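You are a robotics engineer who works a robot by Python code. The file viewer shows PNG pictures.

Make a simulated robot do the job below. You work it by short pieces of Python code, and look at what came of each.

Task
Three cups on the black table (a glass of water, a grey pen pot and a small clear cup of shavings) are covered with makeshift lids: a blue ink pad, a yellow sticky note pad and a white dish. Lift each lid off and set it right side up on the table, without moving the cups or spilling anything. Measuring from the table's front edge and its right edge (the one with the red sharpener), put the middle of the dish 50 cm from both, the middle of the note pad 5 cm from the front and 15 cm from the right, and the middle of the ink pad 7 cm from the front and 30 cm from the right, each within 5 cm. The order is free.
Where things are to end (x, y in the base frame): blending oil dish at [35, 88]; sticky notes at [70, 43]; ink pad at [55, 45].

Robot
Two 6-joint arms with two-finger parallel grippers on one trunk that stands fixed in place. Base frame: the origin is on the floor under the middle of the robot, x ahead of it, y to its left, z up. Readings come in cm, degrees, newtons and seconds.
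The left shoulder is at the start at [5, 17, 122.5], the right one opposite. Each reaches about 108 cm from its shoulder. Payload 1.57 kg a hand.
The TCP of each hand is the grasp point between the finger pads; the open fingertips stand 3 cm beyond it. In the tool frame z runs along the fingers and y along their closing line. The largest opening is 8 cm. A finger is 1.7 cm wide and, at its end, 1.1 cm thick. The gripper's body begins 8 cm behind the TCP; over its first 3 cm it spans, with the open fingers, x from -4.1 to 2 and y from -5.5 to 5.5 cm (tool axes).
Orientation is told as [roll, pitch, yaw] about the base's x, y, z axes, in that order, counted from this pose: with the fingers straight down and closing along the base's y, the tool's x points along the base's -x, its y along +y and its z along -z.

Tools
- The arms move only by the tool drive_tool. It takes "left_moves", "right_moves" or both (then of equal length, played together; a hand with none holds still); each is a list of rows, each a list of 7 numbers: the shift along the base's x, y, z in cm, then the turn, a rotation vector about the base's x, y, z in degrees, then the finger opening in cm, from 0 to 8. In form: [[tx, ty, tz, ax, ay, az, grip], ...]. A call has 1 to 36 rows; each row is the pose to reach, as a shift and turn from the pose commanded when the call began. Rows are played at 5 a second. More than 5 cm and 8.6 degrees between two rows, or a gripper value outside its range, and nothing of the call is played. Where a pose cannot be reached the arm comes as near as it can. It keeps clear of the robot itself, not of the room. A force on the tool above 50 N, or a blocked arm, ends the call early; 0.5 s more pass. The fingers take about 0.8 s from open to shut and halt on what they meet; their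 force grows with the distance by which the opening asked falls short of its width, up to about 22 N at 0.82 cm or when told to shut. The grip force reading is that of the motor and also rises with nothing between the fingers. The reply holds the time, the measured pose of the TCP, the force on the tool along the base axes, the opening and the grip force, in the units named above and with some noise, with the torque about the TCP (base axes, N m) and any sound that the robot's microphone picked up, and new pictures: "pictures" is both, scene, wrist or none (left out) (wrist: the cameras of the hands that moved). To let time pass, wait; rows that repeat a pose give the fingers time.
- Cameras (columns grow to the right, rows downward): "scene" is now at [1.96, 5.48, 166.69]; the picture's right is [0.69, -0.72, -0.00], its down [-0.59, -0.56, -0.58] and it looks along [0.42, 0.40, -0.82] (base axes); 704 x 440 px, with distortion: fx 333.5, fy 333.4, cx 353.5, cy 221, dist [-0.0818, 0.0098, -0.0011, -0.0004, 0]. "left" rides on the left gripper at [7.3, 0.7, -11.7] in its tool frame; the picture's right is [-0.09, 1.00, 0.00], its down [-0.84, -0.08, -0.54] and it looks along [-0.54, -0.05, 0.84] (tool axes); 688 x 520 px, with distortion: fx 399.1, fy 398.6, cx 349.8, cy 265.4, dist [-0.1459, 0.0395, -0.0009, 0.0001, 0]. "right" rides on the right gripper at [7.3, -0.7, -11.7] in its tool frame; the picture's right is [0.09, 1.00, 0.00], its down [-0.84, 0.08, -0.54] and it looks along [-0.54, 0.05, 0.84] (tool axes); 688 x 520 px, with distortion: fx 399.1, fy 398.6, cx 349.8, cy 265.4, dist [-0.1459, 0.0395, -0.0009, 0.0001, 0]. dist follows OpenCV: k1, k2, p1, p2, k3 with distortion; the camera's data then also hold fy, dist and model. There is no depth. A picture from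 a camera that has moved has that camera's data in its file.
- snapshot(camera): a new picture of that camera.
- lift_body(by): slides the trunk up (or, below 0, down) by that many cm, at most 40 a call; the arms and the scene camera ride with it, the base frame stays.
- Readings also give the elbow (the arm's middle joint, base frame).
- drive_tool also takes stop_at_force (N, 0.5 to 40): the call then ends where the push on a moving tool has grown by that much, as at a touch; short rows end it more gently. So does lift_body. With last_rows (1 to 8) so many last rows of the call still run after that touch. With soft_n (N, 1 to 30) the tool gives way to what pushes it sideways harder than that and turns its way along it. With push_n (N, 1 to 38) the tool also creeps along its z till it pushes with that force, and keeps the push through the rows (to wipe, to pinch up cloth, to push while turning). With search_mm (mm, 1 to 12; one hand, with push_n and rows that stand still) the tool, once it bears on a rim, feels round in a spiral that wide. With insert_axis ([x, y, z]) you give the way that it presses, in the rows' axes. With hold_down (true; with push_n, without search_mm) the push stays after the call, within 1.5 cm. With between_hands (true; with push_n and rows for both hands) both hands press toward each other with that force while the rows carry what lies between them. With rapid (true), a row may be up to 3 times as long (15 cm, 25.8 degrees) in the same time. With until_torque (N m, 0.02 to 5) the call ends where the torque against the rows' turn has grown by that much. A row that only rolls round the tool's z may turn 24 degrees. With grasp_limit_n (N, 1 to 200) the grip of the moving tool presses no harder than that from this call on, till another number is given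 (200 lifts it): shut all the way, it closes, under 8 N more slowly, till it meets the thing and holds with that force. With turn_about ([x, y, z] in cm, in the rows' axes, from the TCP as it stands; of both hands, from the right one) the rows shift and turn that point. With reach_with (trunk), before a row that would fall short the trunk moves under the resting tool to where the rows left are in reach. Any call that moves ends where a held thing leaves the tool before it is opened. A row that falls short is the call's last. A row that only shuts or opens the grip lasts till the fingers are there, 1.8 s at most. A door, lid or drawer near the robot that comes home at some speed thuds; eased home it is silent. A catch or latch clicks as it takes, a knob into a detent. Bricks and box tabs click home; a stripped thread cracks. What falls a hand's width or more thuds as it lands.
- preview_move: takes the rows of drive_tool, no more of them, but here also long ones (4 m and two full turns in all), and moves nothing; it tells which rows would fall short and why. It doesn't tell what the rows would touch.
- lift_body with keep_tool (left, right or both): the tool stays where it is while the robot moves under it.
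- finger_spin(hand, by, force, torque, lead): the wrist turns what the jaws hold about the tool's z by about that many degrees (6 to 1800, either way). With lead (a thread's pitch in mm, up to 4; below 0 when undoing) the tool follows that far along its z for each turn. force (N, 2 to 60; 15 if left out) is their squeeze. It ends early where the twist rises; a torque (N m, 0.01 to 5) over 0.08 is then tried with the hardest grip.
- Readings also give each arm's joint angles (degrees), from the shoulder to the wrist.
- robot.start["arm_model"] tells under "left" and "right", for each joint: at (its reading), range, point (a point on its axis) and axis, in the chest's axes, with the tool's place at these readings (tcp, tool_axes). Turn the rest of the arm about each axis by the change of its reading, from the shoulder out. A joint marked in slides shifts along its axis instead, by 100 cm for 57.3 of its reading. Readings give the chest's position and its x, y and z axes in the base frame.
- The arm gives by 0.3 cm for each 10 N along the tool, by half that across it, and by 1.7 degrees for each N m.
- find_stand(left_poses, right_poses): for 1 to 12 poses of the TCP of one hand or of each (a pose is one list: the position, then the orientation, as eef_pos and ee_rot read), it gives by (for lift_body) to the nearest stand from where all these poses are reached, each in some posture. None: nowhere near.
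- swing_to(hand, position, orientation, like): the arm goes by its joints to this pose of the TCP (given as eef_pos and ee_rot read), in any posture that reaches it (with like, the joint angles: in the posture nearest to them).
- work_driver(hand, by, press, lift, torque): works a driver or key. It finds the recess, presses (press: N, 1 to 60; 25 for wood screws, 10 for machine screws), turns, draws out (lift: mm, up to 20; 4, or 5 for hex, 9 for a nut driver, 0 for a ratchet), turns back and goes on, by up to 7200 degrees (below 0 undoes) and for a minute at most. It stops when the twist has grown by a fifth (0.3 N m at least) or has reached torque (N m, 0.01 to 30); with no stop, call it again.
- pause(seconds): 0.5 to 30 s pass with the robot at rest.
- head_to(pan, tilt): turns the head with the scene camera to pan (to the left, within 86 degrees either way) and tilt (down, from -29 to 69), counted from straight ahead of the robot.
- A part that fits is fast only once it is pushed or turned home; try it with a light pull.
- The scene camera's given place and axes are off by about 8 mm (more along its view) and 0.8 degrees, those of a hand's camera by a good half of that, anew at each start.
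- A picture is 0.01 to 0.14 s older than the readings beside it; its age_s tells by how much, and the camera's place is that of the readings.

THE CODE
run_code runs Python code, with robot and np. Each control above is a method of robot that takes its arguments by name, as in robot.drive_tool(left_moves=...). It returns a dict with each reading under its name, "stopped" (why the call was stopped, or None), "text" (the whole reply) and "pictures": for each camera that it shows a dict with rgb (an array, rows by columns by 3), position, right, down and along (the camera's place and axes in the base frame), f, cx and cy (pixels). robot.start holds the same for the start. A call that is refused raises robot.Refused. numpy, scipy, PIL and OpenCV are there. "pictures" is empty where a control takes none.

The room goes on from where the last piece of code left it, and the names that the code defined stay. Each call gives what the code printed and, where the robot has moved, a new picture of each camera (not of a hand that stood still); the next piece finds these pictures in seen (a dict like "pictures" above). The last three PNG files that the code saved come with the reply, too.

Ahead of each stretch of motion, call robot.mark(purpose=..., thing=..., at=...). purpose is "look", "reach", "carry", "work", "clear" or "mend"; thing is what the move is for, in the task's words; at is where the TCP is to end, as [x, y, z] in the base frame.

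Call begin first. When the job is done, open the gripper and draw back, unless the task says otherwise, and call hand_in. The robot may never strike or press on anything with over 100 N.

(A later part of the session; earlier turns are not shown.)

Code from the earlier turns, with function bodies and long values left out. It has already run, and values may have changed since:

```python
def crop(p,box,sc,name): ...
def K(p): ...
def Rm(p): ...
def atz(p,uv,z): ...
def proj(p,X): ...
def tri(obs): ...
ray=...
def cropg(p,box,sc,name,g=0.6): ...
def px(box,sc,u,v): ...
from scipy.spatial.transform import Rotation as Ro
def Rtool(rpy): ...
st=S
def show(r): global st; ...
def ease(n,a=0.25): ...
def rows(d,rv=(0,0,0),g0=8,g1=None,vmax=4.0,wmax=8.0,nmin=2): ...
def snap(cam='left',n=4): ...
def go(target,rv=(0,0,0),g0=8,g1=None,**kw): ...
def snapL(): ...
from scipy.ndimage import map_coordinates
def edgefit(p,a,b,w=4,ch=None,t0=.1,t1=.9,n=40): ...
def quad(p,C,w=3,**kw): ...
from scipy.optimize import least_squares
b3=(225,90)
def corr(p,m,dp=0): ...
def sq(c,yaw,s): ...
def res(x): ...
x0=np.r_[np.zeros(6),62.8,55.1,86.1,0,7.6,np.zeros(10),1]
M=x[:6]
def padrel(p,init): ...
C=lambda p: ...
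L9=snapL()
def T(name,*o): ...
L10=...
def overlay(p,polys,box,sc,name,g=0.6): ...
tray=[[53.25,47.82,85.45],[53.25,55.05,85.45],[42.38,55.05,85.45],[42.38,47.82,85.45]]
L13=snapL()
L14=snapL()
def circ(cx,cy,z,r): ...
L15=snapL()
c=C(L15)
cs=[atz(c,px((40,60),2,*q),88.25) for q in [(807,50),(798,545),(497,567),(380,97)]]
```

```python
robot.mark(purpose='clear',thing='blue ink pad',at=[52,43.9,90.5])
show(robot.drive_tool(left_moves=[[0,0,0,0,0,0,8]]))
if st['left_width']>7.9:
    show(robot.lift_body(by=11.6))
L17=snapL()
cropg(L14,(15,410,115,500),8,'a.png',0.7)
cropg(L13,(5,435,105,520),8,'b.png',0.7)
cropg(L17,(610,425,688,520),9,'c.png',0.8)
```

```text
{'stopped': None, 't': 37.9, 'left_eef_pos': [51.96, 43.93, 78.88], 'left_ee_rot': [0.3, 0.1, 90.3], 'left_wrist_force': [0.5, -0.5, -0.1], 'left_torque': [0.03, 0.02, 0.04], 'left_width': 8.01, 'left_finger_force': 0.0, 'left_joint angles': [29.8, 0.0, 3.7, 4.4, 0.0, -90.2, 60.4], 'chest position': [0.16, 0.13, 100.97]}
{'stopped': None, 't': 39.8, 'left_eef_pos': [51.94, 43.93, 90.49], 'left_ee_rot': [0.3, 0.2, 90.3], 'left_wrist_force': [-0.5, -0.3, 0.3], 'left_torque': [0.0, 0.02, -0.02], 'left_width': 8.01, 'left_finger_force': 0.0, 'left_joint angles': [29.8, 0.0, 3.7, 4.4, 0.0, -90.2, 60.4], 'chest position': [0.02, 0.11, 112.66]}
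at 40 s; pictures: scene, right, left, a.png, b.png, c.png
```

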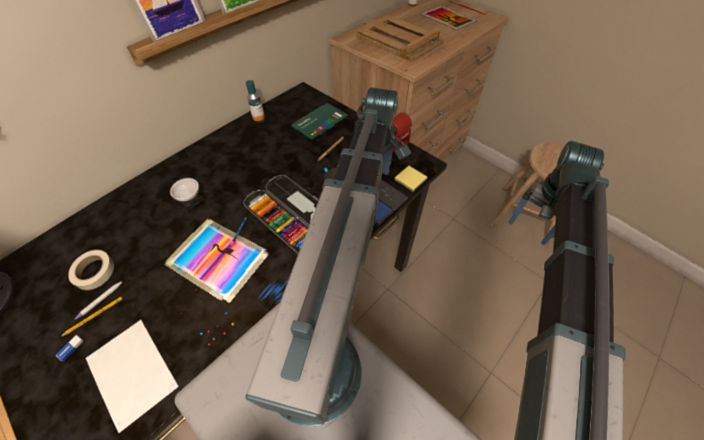

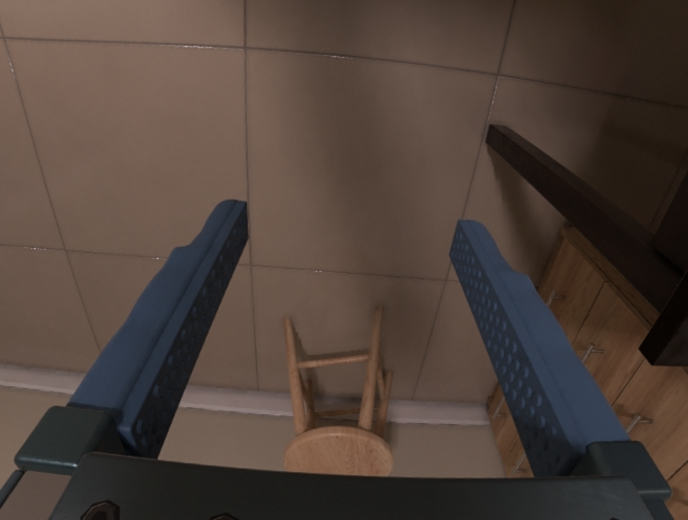

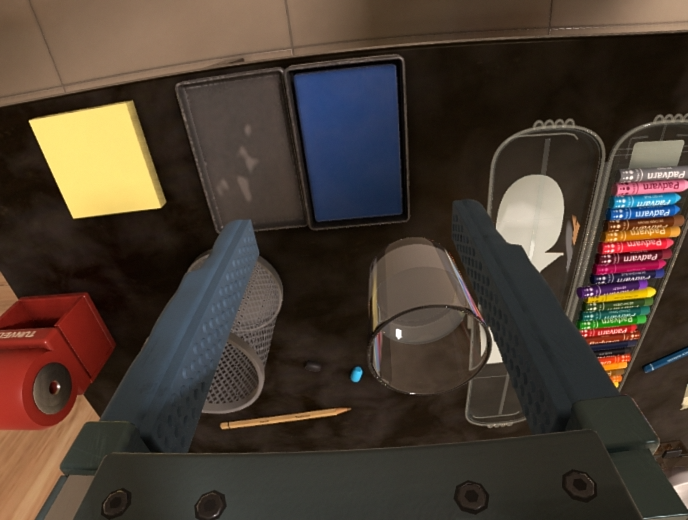

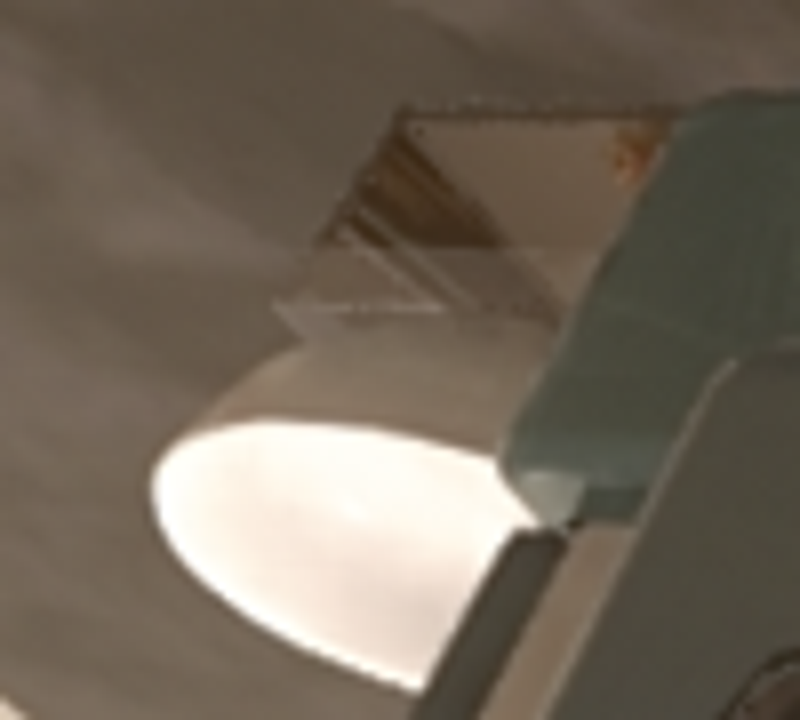

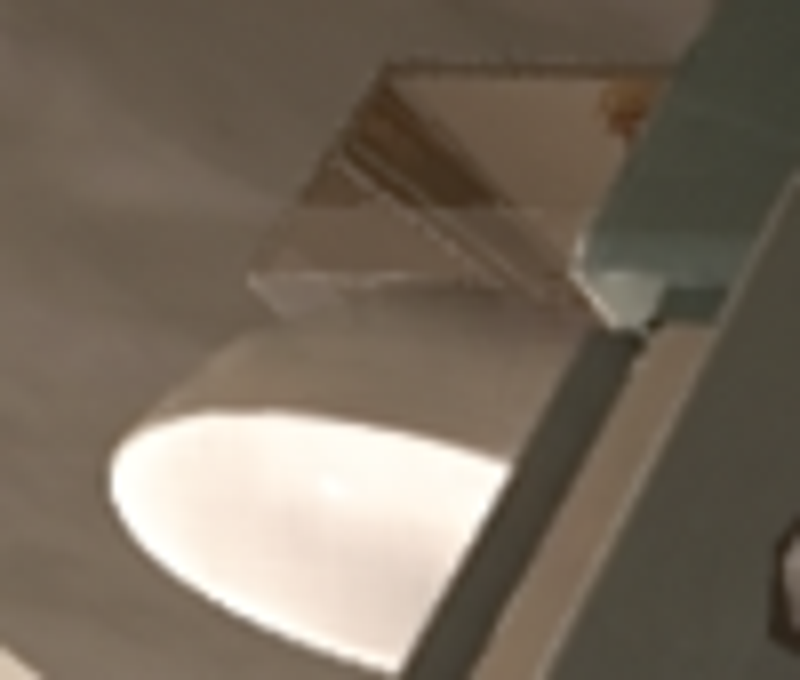

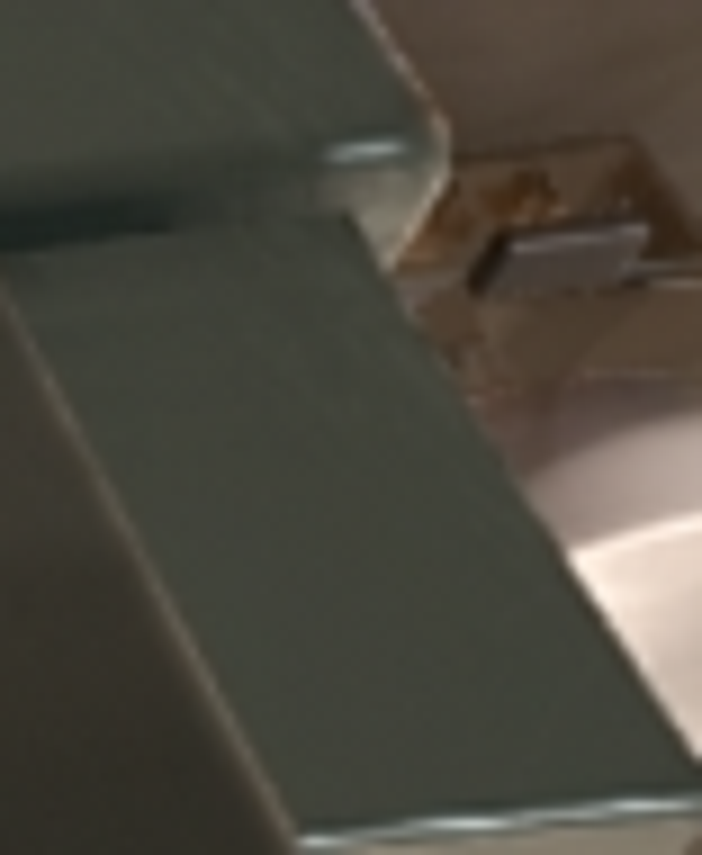

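```python
robot.mark(purpose='reach',thing='white dish',at=[19.5,88.5,83])
go([19.5,76.5],rv=[0,0,0],vmax=4.2)
L18=snapL();S18=snap('scene')
cropg(L18,(310,240,510,420),5,'a.png',1.0)
```

```text
{'stopped': None, 't': 43.7, 'left_eef_pos': [19.43, 76.37, 90.58], 'left_ee_rot': [0.2, 0.2, 90.3], 'left_wrist_force': [-0.4, -0.4, 1.1], 'left_torque': [0.0, -0.03, 0.0], 'left_width': 8.01, 'left_finger_force': 0.1, 'left_joint angles': [76.3, 0.0, 5.7, 6.3, -0.2, -90.1, 13.9], 'chest position': [-0.03, 0.16, 112.67]}
at 44 s; pictures: scene, left, a.png
```

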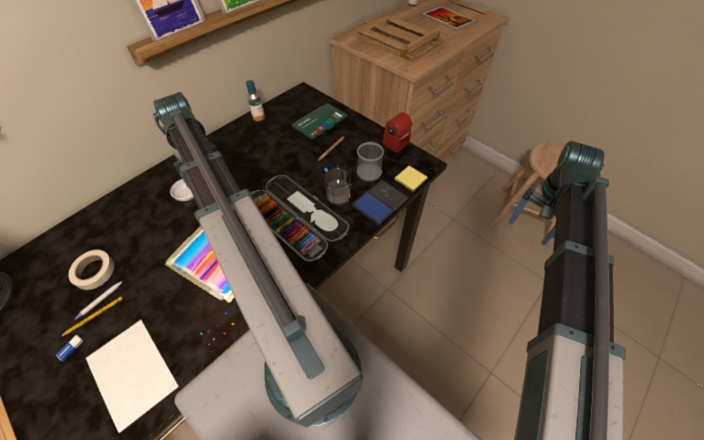

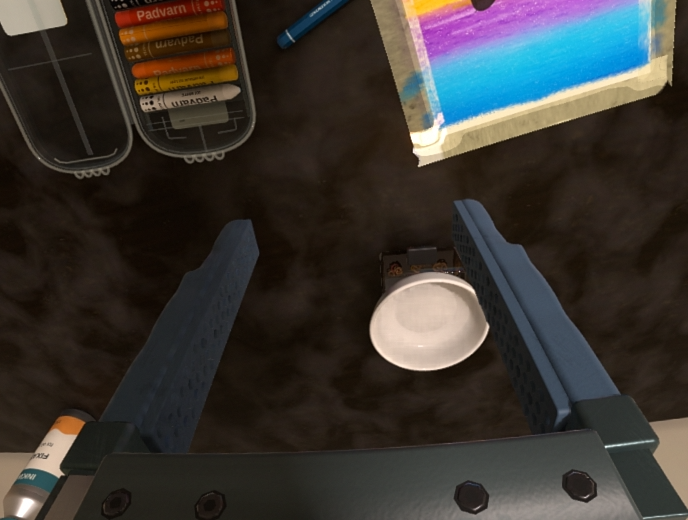

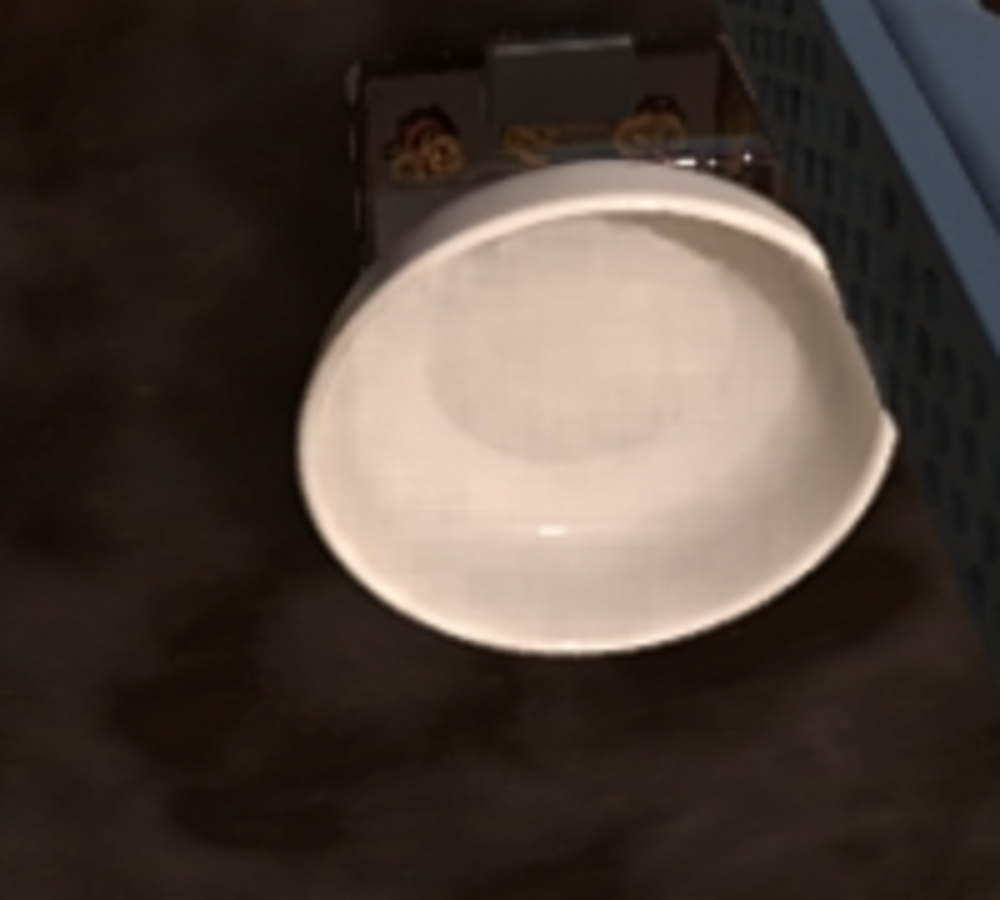

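```python
b18=(310,240)
r18=[px(b18,5,*q) for q in [(297,450),(310,517),(360,583),(450,636),(570,658),(680,640),(780,590),(860,515),(895,445),(820,245),(740,208),(630,193),(520,210),(420,258),(340,335)]]
r14=[px((15,410),8,*q) for q in [(150,490),(175,442),(280,419),(400,432),(490,457),(190,568),(290,640),(410,692)]]
r13=[px((5,435),8,*q) for q in [(108,480),(140,428),(260,409),(400,428),(500,460),(150,555),(260,625),(390,675)]]
def rimres(y,obs): return np.concatenate([[np.linalg.norm(atz(C(p),q,y[2])[:2]-y[:2])-y[3] for q in Q] for p,Q in obs])
s=least_squares(rimres,[14.8,88.5,81.5,4.5],args=([(L18,r18),(L14,r14),(L13,r13)],));print(s.x,s.fun)
D=s.x
for z in (80.5,81,81.5,82):
    s2=least_squares(lambda y:rimres([y[0],y[1],z,y[2]],[(L18,r18)]),[14.8,88.5,4.5]);print(z,s2.x,np.std(s2.fun))
oil=[px(b18,5,*q) for q in [(427,360),(460,428),(565,463),(670,430),(735,330),(450,275),(560,222),(690,250)]]
s2=least_squares(lambda y:rimres([D[0],D[1],y[0],y[1]],[(L18,oil)]),[79,2.5]);print('oil',s2.x,s2.fun)
print('cup front bottom',atz(C(L18),px(b18,5,352,66),74.8),atz(C(L18),px(b18,5,722,35),74.8),'back right',atz(C(L14),px((15,410),8,400,105),74.8))
print('cup top corner',tri([(C(L14),px((15,410),8,272,305)),(C(L13),px((5,435),8,247,278)),(C(L10),px((30,395),8,238,277))]))
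for z in (78,78.5,79): print(atz(C(L14),px((15,410),8,272,305),z))
# silhouette -> profile
def prof(p,q):
    o,d=ray(C(p),q);return [(round(z,1),round(float(np.linalg.norm((o+d*(z-o[2])/d[2])[:2]-D[:2])),2)) for z in np.arange(D[2],D[2]-3.1,-.5)]
sil=[(L13,px((5,435),8,*q)) for q in [(150,412),(185,380),(225,350),(270,320),(340,295),(430,283)]]+[(L14,px((15,410),8,*q)) for q in [(190,422),(225,392),(265,363),(305,342),(380,322)]]+[(L18,px(b18,5,*q)) for q in [(620,158),(500,178),(400,243),(340,310)]]
A=np.array([[r for z,r in prof(*s_)] for s_ in sil]);print(A);print(A.min(0))
```

```text
[14.76 88.11 80.76  4.29] [ 0.11  0.15  0.14  0.19  0.27  0.21  0.07 -0.01 -0.06 -0.14 -0.15 -0.1
 -0.05 -0.03  0.01 -0.29 -0.21 -0.1   0.07  0.19 -0.22 -0.06  0.14 -0.26
 -0.18 -0.06  0.13  0.18 -0.12  0.01  0.16]
80.5 [14.8  88.5   4.38] 0.0346606085198153
81 [14.89 88.04  4.27] 0.03384997137685386
81.5 [14.98 87.59  4.17] 0.03303933423389138
82 [15.08 87.13  4.07] 0.03222869709092652
oil [78.68  2.34] [ 0.03  0.06  0.04 -0.04 -0.08  0.15 -0.02 -0.14]
cup front bottom [17.85 85.27 74.8 ] [11.97 85.25 74.8 ] back right [17.96 90.31 74.8 ]
cup top corner (array([17.2 , 91.21, 77.88]), [np.float64(0.052680933750833825), np.float64(0.058396286368122656), np.float64(0.10321601603409646)])
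[17.4  90.92 78.  ]
[18.19 90.09 78.5 ]
[18.98 89.26 79.  ]
[[4.33 3.97 4.1  4.68 5.58 6.67 7.86]
 [4.95 4.2  3.82 3.92 4.48 5.35 6.41]
 [5.78 4.79 4.02 3.6  3.67 4.2  5.04]
 [6.79 5.68 4.66 3.84 3.34 3.33 3.8 ]
 [7.93 6.73 5.58 4.5  3.54 2.85 2.64]
 [8.97 7.75 6.55 5.35 4.19 3.08 2.13]
 [4.32 3.98 4.01 4.42 5.1  5.97 6.96]
 [4.87 4.2  3.82 3.8  4.15 4.8  5.64]
 [5.65 4.78 4.06 3.61 3.51 3.8  4.4 ]
 [6.37 5.4  4.51 3.77 3.29 3.18 3.48]
 [7.39 6.33 5.31 4.33 3.45 2.75 2.4 ]
 [4.74 4.4  4.07 3.73 3.4  3.08 2.76]
 [4.82 4.47 4.13 3.78 3.44 3.09 2.75]
 [4.63 4.33 4.03 3.75 3.49 3.24 3.02]
 [4.51 4.29 4.09 3.92 3.78 3.68 3.62]]
[4.32 3.97 3.82 3.6  3.29 2.75 2.13]
at 44 s; pictures: none, as the robot has not moved
```

```python
d=np.r_[np.array([19.7,88.3])-C(L18)['T'][:2],0]
mv=rows(d,[0,23.8,0],8,2.8,vmax=3,wmax=6)
for r in mv: r[2]=22.0*(1-np.cos(np.radians(r[4])))
pv=robot.preview_move(left_moves=mv)['text'];print(len(mv),pv)
if 'every row' in pv:
    show(robot.drive_tool(left_moves=mv))
    L19=snapL();cropg(L19,(320,60,560,260),4,'a.png',1.0)
```

```text
6 every row is in reach
{'stopped': None, 't': 45.4, 'left_eef_pos': [19.72, 88.35, 92.42], 'left_ee_rot': [24.3, 0.2, 90.4], 'left_wrist_force': [0.4, -0.2, 1.2], 'left_torque': [0.01, -0.03, 0.0], 'left_width': 4.39, 'left_finger_force': 0.1, 'left_joint angles': [71.7, 0.0, 9.8, 10.4, -23.1, -97.7, 17.2], 'chest position': [0.09, 0.16, 112.6]}
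at 46 s; pictures: scene, left, a.png
```

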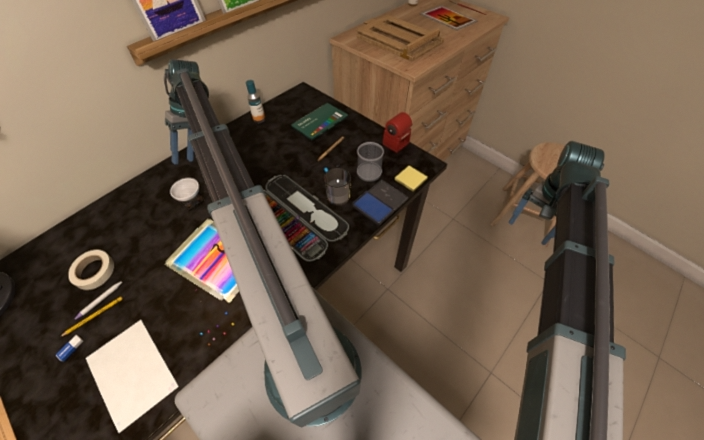

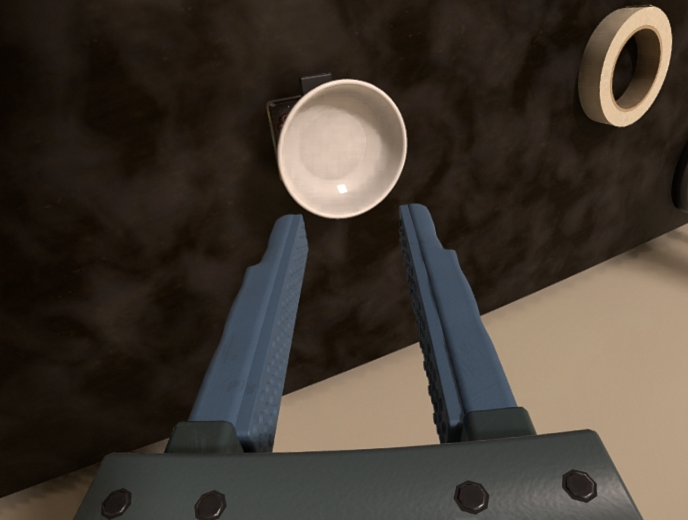

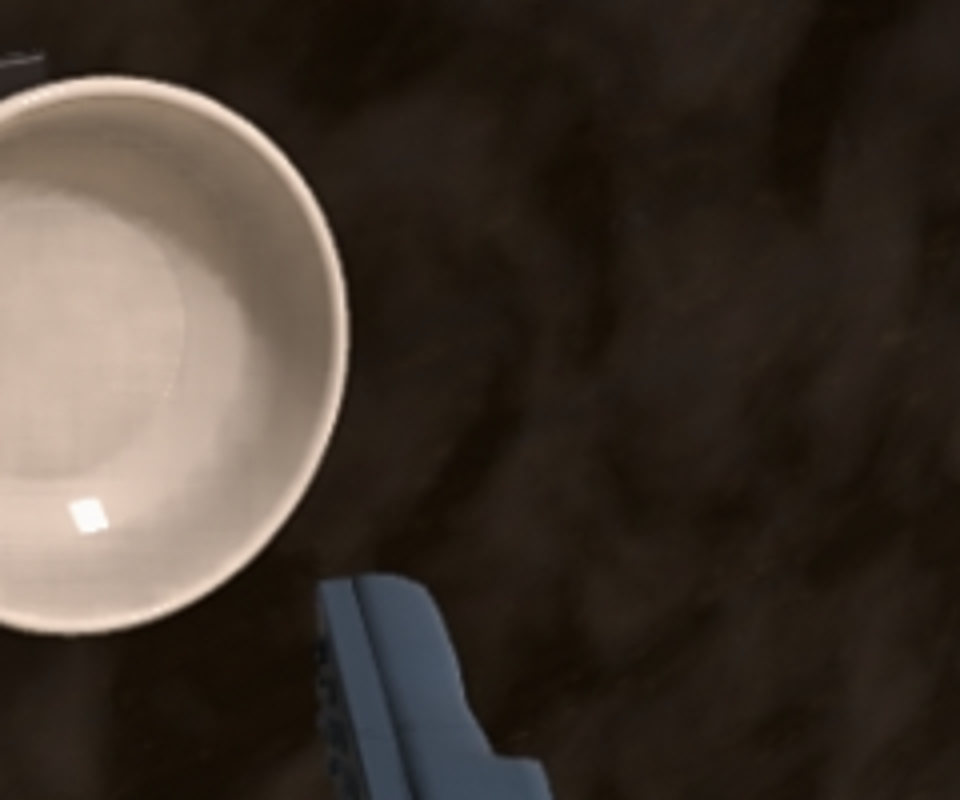

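```python
L19=snapL()
def rimpts(p,D,angs,w=6,thr=None):
    c=C(p);g=np.array(p['rgb'],float).mean(2);c0=proj(c,D[:3])[0];out=[]
    for a in np.radians(angs):
        q=proj(c,[D[0]+D[3]*np.cos(a),D[1]+D[3]*np.sin(a),D[2]])[0];n=(q-c0)/np.linalg.norm(q-c0)
        s=np.arange(-w,w,.1);Q=q+s[:,None]*n;v=map_coordinates(g,[Q[:,1],Q[:,0]],order=3);k=np.gradient(v).argmin();out.append(Q[k])
    return out
r19=rimpts(L19,[14.8,88.4,80.6,4.33],np.arange(0,360,15),10)
s=least_squares(rimres,[14.8,88.5,81.5,4.5],args=([(L18,r18),(L19,r19)],),loss='soft_l1',f_scale=.05);print(s.x,s.fun)
D=s.x;c=C(L19);print(c['T'],'tip',c['T']+c['Rt']@[0,0,3])
A=np.array([[r for z,r in prof(*s_)] for s_ in sil[-4:]]);print(A)
# shift the far views so that their rim agrees, then read the wall profile
for p,Q,ss in [(L13,r13,sil[:6]),(L14,r14,sil[6:11])]:
    s3=least_squares(lambda y:rimres(D,[(p,[np.array(q)+y for q in Q])]),[0,0]);print(s3.x,np.std(s3.fun))
    A=np.array([[r for z,r in prof(p,np.array(q)+s3.x)] for _,q in ss]);print(A.min(0))
overlay(c,[(circ(*D),(0,255,0))],(255,60,425,230),6,'a.png',1.0)
```

```text
[14.81 88.08 80.99  4.25] [ 0.09  0.07  0.02  0.01  0.08  0.03 -0.07 -0.09 -0.08 -0.01  0.01  0.07
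  0.1   0.1   0.08 -0.06 -0.06 -0.06 -0.06 -0.05 -0.04  0.    0.03  0.04
  0.05  0.04  0.04  0.01  0.   -0.02 -0.03 -0.03 -0.04 -0.01 -0.01  0.01
 -0.01 -0.03 -0.04]
[19.63 88.43 92.43] tip [18.39 88.4  89.7 ]
[[4.87 4.53 4.19 3.86 3.53 3.21 2.89]
 [4.93 4.58 4.24 3.89 3.54 3.2  2.86]
 [4.71 4.4  4.1  3.82 3.54 3.29 3.06]
 [4.56 4.32 4.11 3.93 3.77 3.65 3.58]]
[-2.86  1.32] 0.09243596265089998
[4.46 4.11 3.97 3.75 3.48 2.97 2.21]
[-3.03  1.04] 0.08485752996578544
[4.47 4.16 4.   3.79 3.47 2.89 2.61]
at 46 s; pictures: a.png
```

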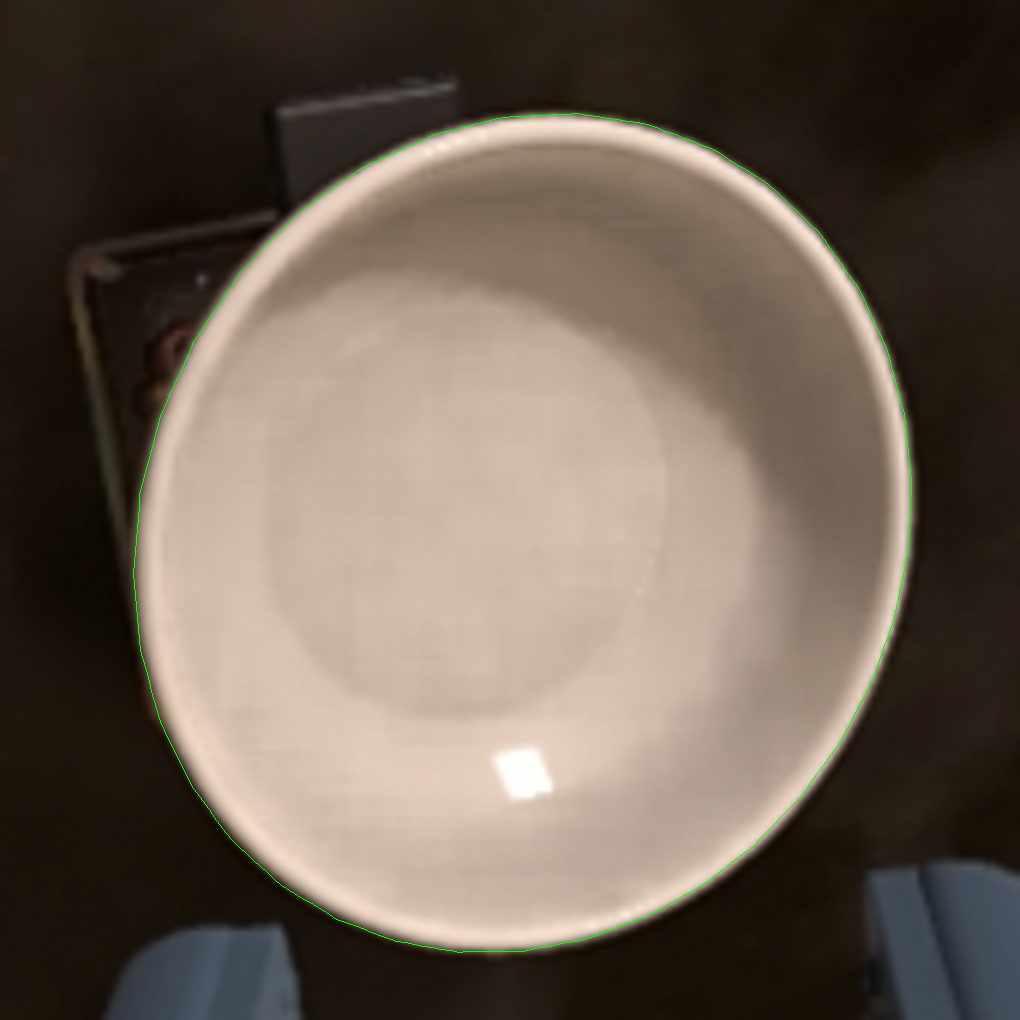

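```python
th=np.linspace(0,2*np.pi,1440)
def tor(y,p,Q,sh=(0,0)):
    P=np.c_[y[0]+y[3]*np.cos(th),y[1]+y[3]*np.sin(th),np.full(th.size,y[2])];c=C(p);out=[]
    for q in Q:
        o,d=ray(c,np.array(q)+sh);v=P-o;dist=np.linalg.norm(np.cross(v,d),axis=1).min()
        sg=np.sign(np.linalg.norm((o+d*(y[2]-o[2])/d[2])[:2]-y[:2])-y[3]);out.append(sg*dist-.17)
    return np.array(out)
s=least_squares(lambda y:np.r_[tor(y,L18,r18),tor(y,L19,r19)],[14.8,88.1,81,4.05],diff_step=1e-4);Dt=s.x;print(Dt,np.std(s.fun))
for p,Q,bx in [(L13,r13,(5,435,105,520)),(L14,r14,(15,410,115,500))]:
    s3=least_squares(lambda y:tor([*Dt[:3],y[2]],p,Q,y[:2]),[-2,1,4.05],diff_step=1e-2);print(s3.x,np.std(s3.fun))
    c=C(p);c['cx']-=s3.x[0];c['cy']-=s3.x[1];r0=s3.x[2]+.17
    overlay(c,[(circ(Dt[0],Dt[1],Dt[2]-h,r0-h*np.tan(np.radians(20))),col) for h,col in [(0,(0,255,0)),(.6,(255,0,0)),(1.2,(0,0,255)),(1.8,(255,255,0))]],bx,11,'a.png' if p is L13 else 'b.png',0.8)
oil19=[px((255,60),6,*q) for q in [(265,510),(300,640),(380,705),(470,721),(570,680),(640,590),(667,480),(640,385),(570,320),(470,300)]]
s=least_squares(rimres,[14.8,88.1,79,2.3],args=([(L18,oil),(L19,oil19)],));print('oil',s.x)
```

```text
[14.83 88.06 80.98  4.06] 0.03998989154531268
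[-1.82  1.71  3.89] 0.019034380578473113
[-2.17  1.39  3.92] 0.02547890324579335
oil [14.79 88.09 78.75  2.33]
at 46 s; pictures: a.png, b.png
```

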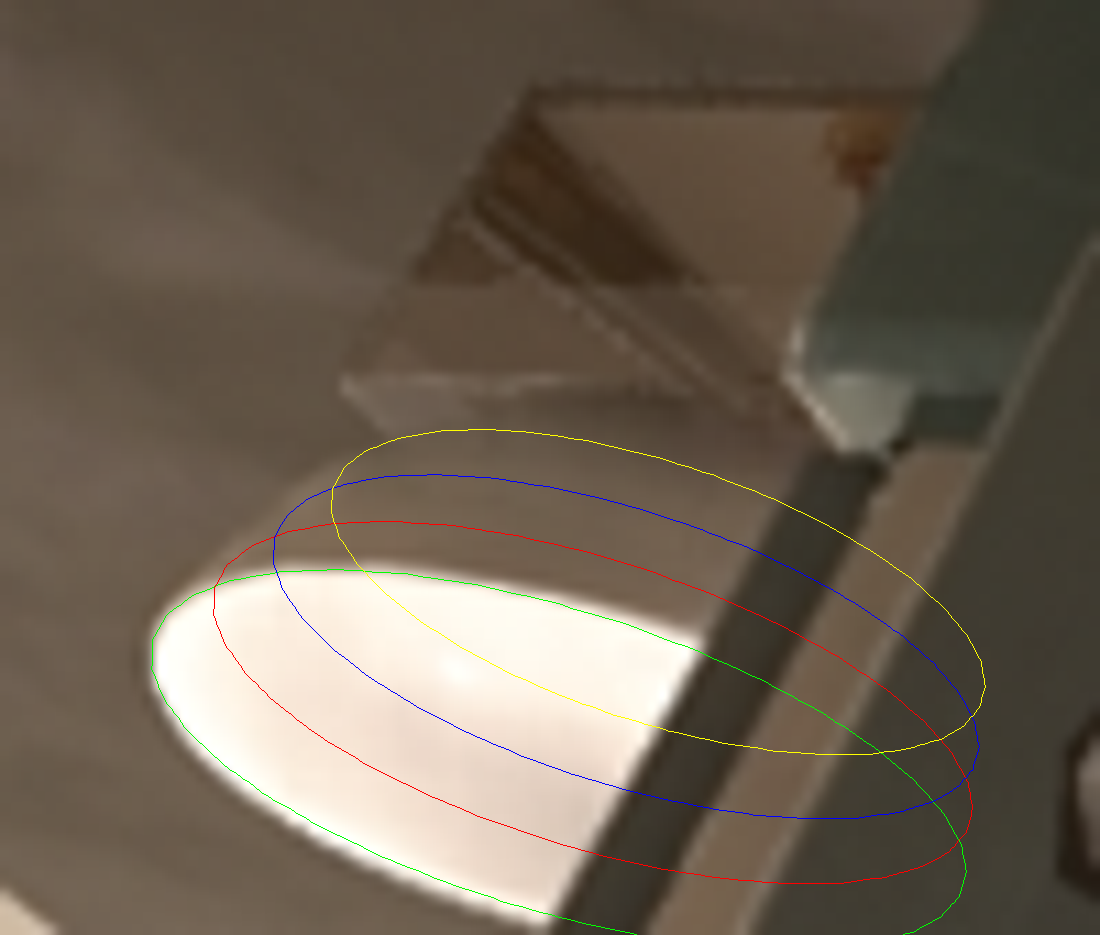

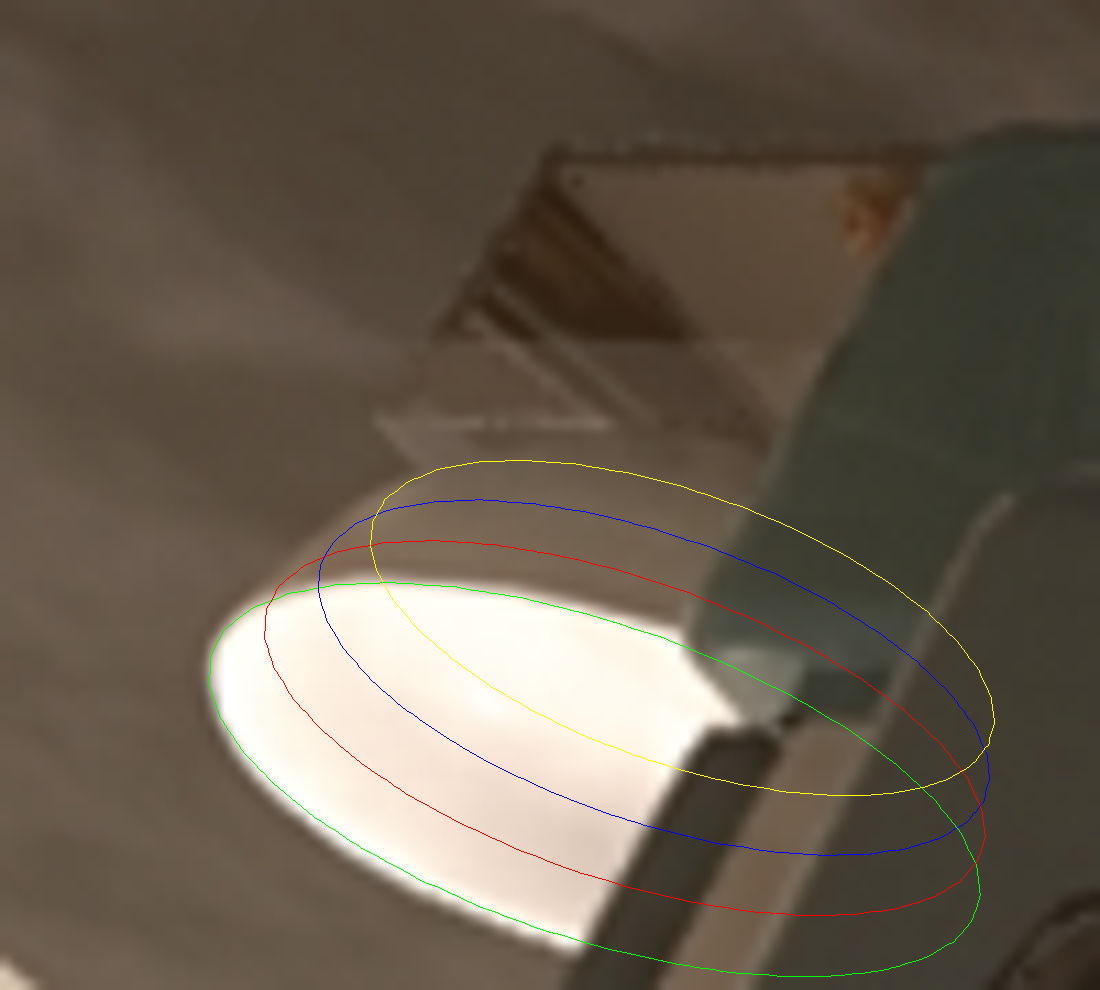

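```python
show(robot.lift_body(by=-6.8))
L20=snapL();c=C(L20)
angs=[a for a in np.arange(0,360,10) if not (5<a<115)]
r20=rimpts(L20,D,angs,7)
s=least_squares(lambda y:np.r_[tor(y,L18,r18),tor(y,L19,r19),tor(y,L20,r20)],Dt,diff_step=1e-4,loss='soft_l1',f_scale=.04);print(s.x,np.std(s.fun))
s1=least_squares(lambda y:tor([*y,s.x[3]],L20,r20),Dt[:3],diff_step=1e-4,loss='soft_l1',f_scale=.03);print(s1.x,s1.fun)
print(c['T'],'tip',c['T']+c['Rt']@[0,0,3])
overlay(c,[(circ(*D),(0,255,0))],(270,70,510,290),4,'a.png',1.0)
```

```text
{'stopped': None, 't': 47.0, 'left_eef_pos': [19.66, 88.45, 85.62], 'left_ee_rot': [24.4, 0.3, 90.3], 'left_wrist_force': [0.0, 0.4, -0.1], 'left_torque': [0.0, 0.0, 0.01], 'left_width': 2.81, 'left_finger_force': 0.1, 'left_joint angles': [71.7, 0.0, 9.8, 10.4, -23.1, -97.9, 17.1], 'chest position': [0.11, 0.05, 105.83]}
[14.83 88.09 80.94  4.07] 0.03617752165799198
[14.87 88.09 80.98] [-0.03  0.02  0.03  0.02  0.   -0.    0.01 -0.01 -0.01 -0.02 -0.02 -0.01
 -0.02 -0.01 -0.    0.    0.02  0.02  0.08  0.02  0.01  0.01 -0.01 -0.02
 -0.02]
[19.68 88.35 85.74] tip [18.43 88.32 83.01]
at 47 s; pictures: scene, right, left, a.png
```

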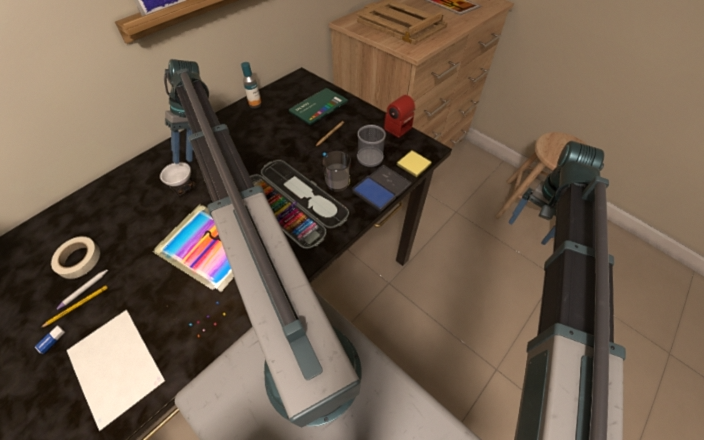

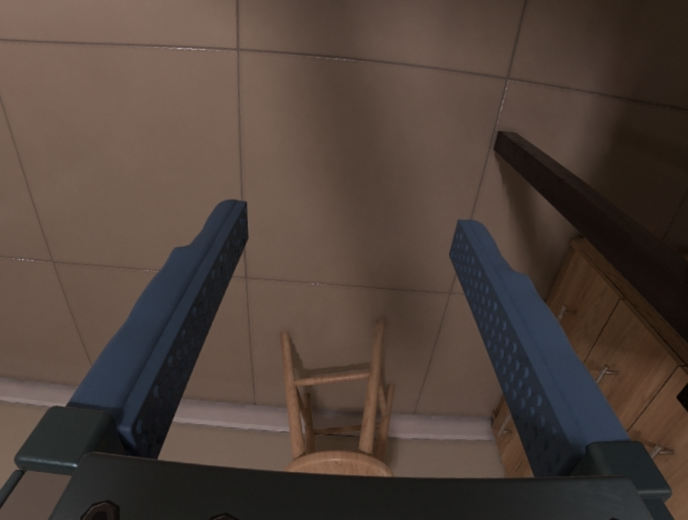

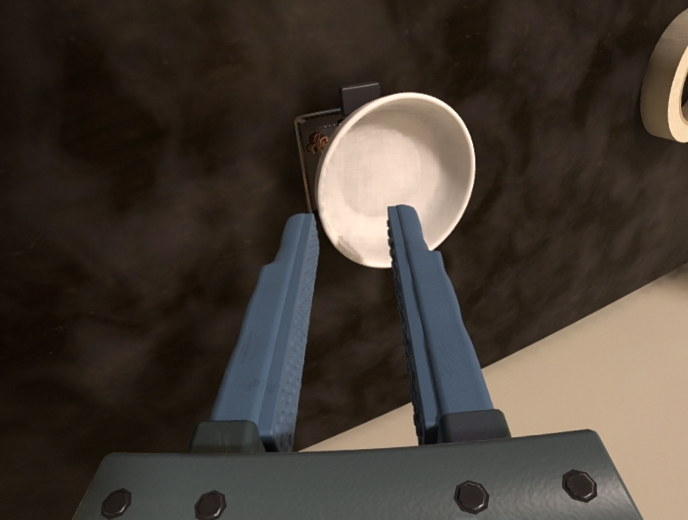

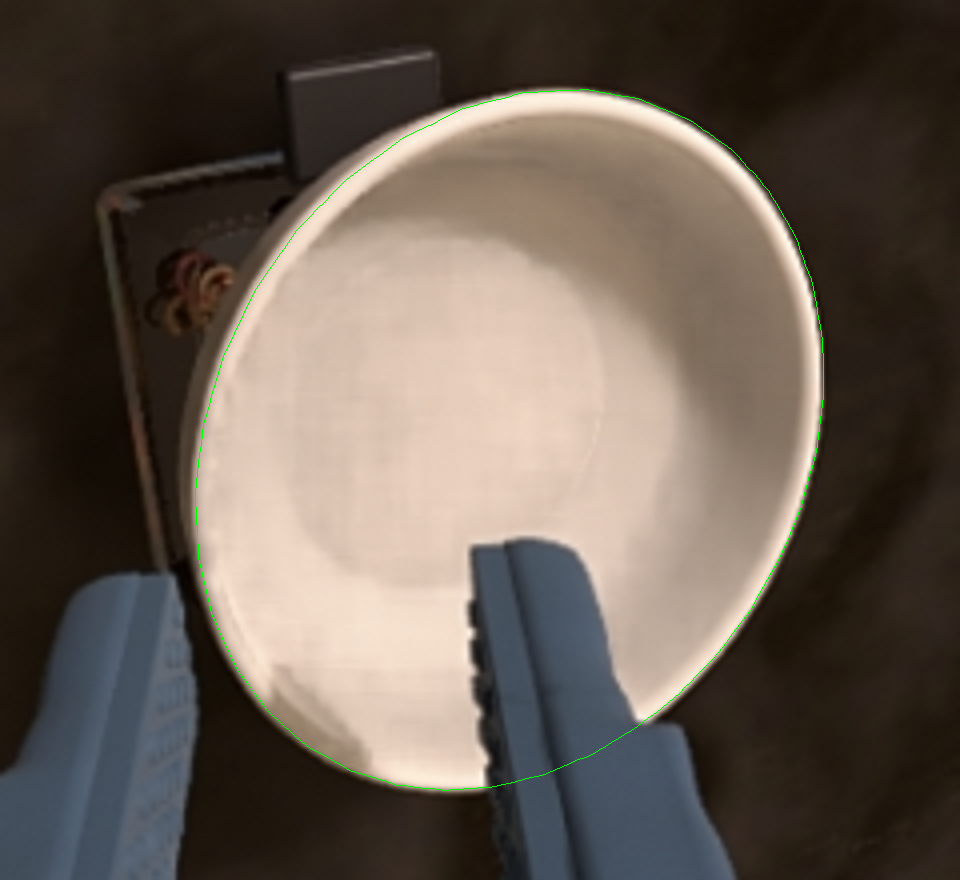

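```python
M_old=M.copy()
b20=(270,70)
tips={( .85,-4.09):px(b3,4,104,517),(-.85,-4.09):px(b3,4,138,655),(.85,4.09):px(b3,4,910,445),(-.85,4.09):px(b3,4,906,595),(.85,-1.505):px(b20,4,175,572),(.85,1.505):px(b20,4,472,548)}
so=least_squares(res,x0);print(so.x,so.cost);M=so.x[:6]
s=least_squares(lambda y:np.r_[tor(y,L18,r18),tor(y,L19,r19),tor(y,L20,r20)],Dt,diff_step=1e-4,loss='soft_l1',f_scale=.04);Dt=s.x;print(s.x,np.std(s.fun))
s1=least_squares(lambda y:tor([*y,s.x[3]],L20,r20),Dt[:3],diff_step=1e-4,loss='soft_l1',f_scale=.03);print(s1.x)
c=C(L20);a=np.radians(19.5)
rim=s1.x+[Dt[3]-.04,0,0]
Tg=rim+(3-1.35)*np.array([np.sin(a),0,np.cos(a)]);print(Tg,Tg-c['T'])
```

```text
[ 0.24 -0.03  0.13  0.11 -0.01  0.22 62.95 54.87 85.95  0.26  7.6   0.09
 -0.01 -0.05 -0.02 -0.05  0.01 -0.08  0.06  0.05 -0.01  0.99] 6.877963999632743
[14.88 87.94 81.16  4.09] 0.030212325461515435
[14.96 87.93 81.23]
[19.56 87.93 82.78] [-0.12 -0.42 -2.96]
at 47 s; pictures: none, as the robot has not moved
```

```python
dz=22*(np.cos(np.radians(24.35))-np.cos(np.radians(19.5)))
show(robot.drive_tool(left_moves=[[-.06,-.21,dz*.53,0,-2.42,0,2.8],[-.13,-.42,dz,0,-4.85,0,2.8]]))
L21=snapL();c=C(L21)
def dishfit(p,guess):
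    angs=[a for a in np.arange(0,360,10) if not (a<100 or a>335)]
    r=rimpts(p,[*guess[:3],4.27],angs,7)
    s1=least_squares(lambda y:tor([*y,Dt[3]],p,r),guess[:3],diff_step=1e-4,loss='soft_l1',f_scale=.03);print('dish',s1.x,np.round(np.std(s1.fun),3));return s1.x
dc=dishfit(L21,Dt)
Tg=dc+[Dt[3]-.04,0,0]+(3-1.35)*np.array([np.sin(a),0,np.cos(a)]);e=Tg-c['T'];print(e)
if np.abs(e[:2]).max()<.35 and -2.8<e[2]<-1.8:
    show(robot.lift_body(by=float(e[2]),stop_at_force=3))
    L22=snapL();c=C(L22);dc=dishfit(L22,Dt)
    Tg=dc+[Dt[3]-.04,0,0]+(3-1.35)*np.array([np.sin(a),0,np.cos(a)]);e=Tg-c['T'];print(e,c['Rt'].T@e)
    overlay(c,[(circ(*dc,4.27),(0,255,0))],(280,90,560,330),4,'a.png',1.0)
```

```text
{'stopped': None, 't': 48.5, 'left_eef_pos': [19.47, 87.99, 84.81], 'left_ee_rot': [19.5, 0.1, 90.5], 'left_wrist_force': [0.7, 0.0, 0.0], 'left_torque': [0.02, -0.01, 0.01], 'left_width': 2.81, 'left_finger_force': 0.0, 'left_joint angles': [72.9, 0.0, 9.5, 10.1, -18.5, -95.9, 16.6], 'chest position': [0.11, 0.05, 105.82]}
dish [15.03 87.8  81.23] 0.033
[ 0.06 -0.01 -2.2 ]
{'stopped': None, 't': 50.5, 'left_eef_pos': [19.65, 88.05, 82.74], 'left_ee_rot': [19.5, 0.1, 90.5], 'left_wrist_force': [-0.3, -0.1, 0.1], 'left_torque': [-0.01, 0.0, -0.01], 'left_width': 2.81, 'left_finger_force': 0.1, 'left_joint angles': [72.9, 0.0, 9.5, 10.1, -18.5, -95.9, 16.6], 'chest position': [0.05, 0.08, 103.63]}
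dish [15.   87.92 81.07] 0.03
[ 0.07 -0.04 -0.01] [ 0.04 -0.07 -0.01]
at 50 s; pictures: scene, right, left, a.png
```

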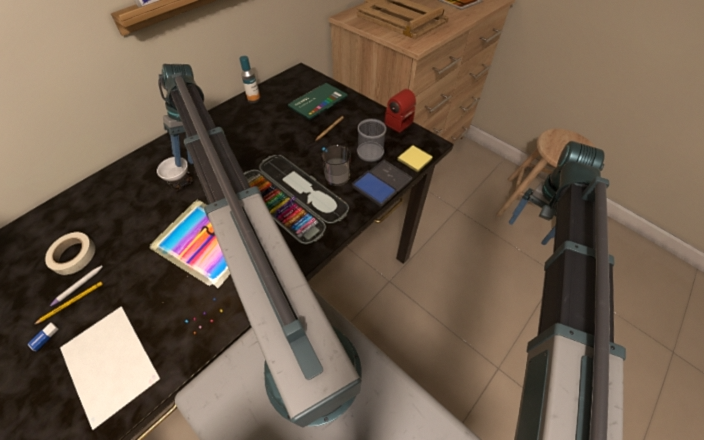

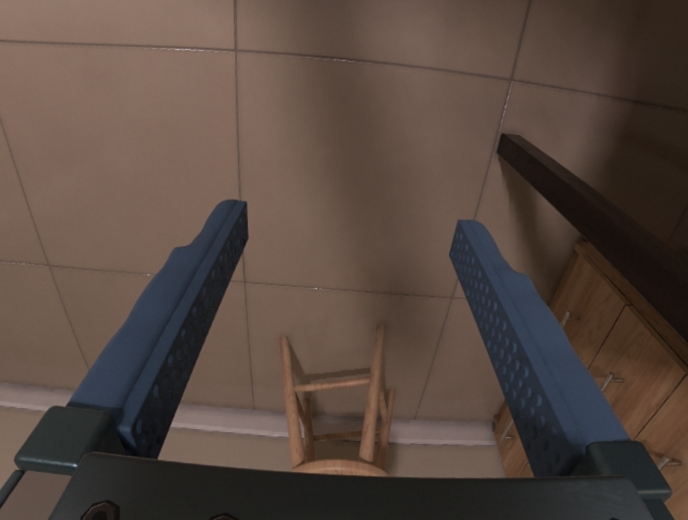

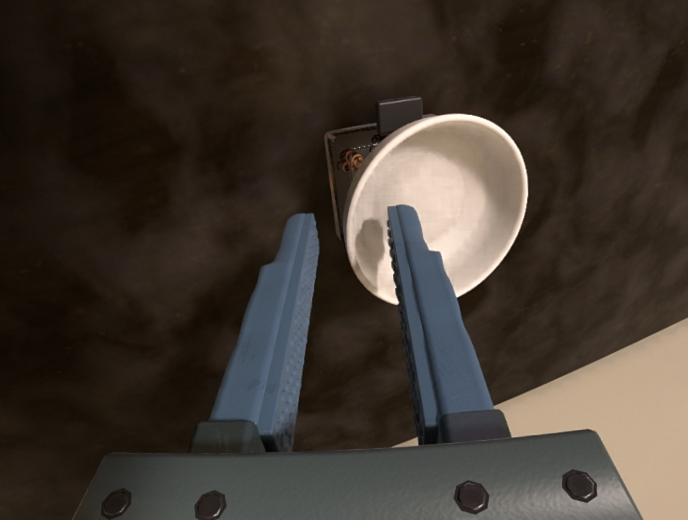

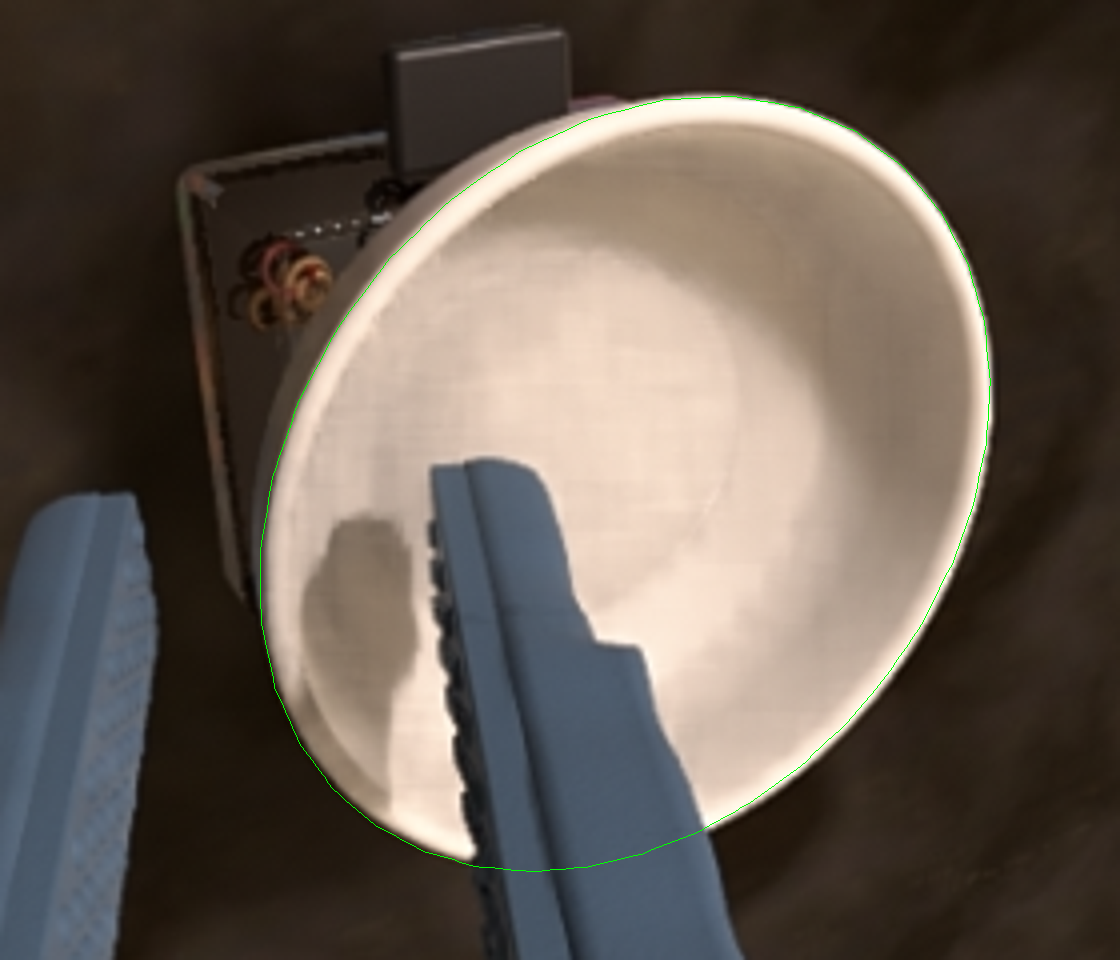

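```python
show(robot.drive_tool(left_moves=[[0,0,0,0,0,0,g] for g in (2.0,1.3,0)],grasp_limit_n=18))
L23=snapL()
def dishpose(p,guess):
    c=C(p);angs=[a for a in np.arange(0,360,8) if 88<a<325]
    r=rimpts(p,[*guess[:3],4.27],angs,12);rays=[ray(c,q) for q in r]
    def f(y):
        R=Ro.from_rotvec([y[3],y[4],0],degrees=True).as_matrix();P=y[:3]+np.c_[np.cos(th),np.sin(th),0*th]@R.T*Dt[3];n=R[:,2];out=[]
        for o,d in rays:
            X=o+d*((y[:3]-o)@n)/(d@n);out.append(np.sign(np.linalg.norm(X-y[:3])-Dt[3])*np.linalg.norm(np.cross(P-o,d),axis=1).min()-.17)
        return np.array(out)
    s=least_squares(lambda y:f(y-[0,0,0,50,50]),[*guess[:3],50,50],diff_step=1e-4,loss='soft_l1',f_scale=.02);y=s.x-[0,0,0,50,50];print('dish pose',y,np.round(np.std(s.fun),3));return y
dishpose(L22,dc);y=dishpose(L23,dc)
overlay(C(L23),[(circ(*dc,4.27),(0,255,0))],(280,90,560,330),4,'a.png',1.0)
```

```text
{'stopped': None, 't': 51.8, 'left_eef_pos': [19.63, 88.1, 82.78], 'left_ee_rot': [19.6, 0.4, 90.4], 'left_wrist_force': [0.0, -0.7, 1.4], 'left_torque': [0.02, 0.05, 0.0], 'left_width': 0.44, 'left_finger_force': 17.9, 'left_joint angles': [72.9, 0.0, 9.6, 10.2, -18.6, -96.1, 16.5], 'chest position': [0.05, 0.06, 103.64]}
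dish pose [14.84 87.95 80.85  1.87  0.65] 0.055
dish pose [14.64 87.98 80.93 -1.31  5.73] 0.041
at 52 s; pictures: scene, left, a.png
```

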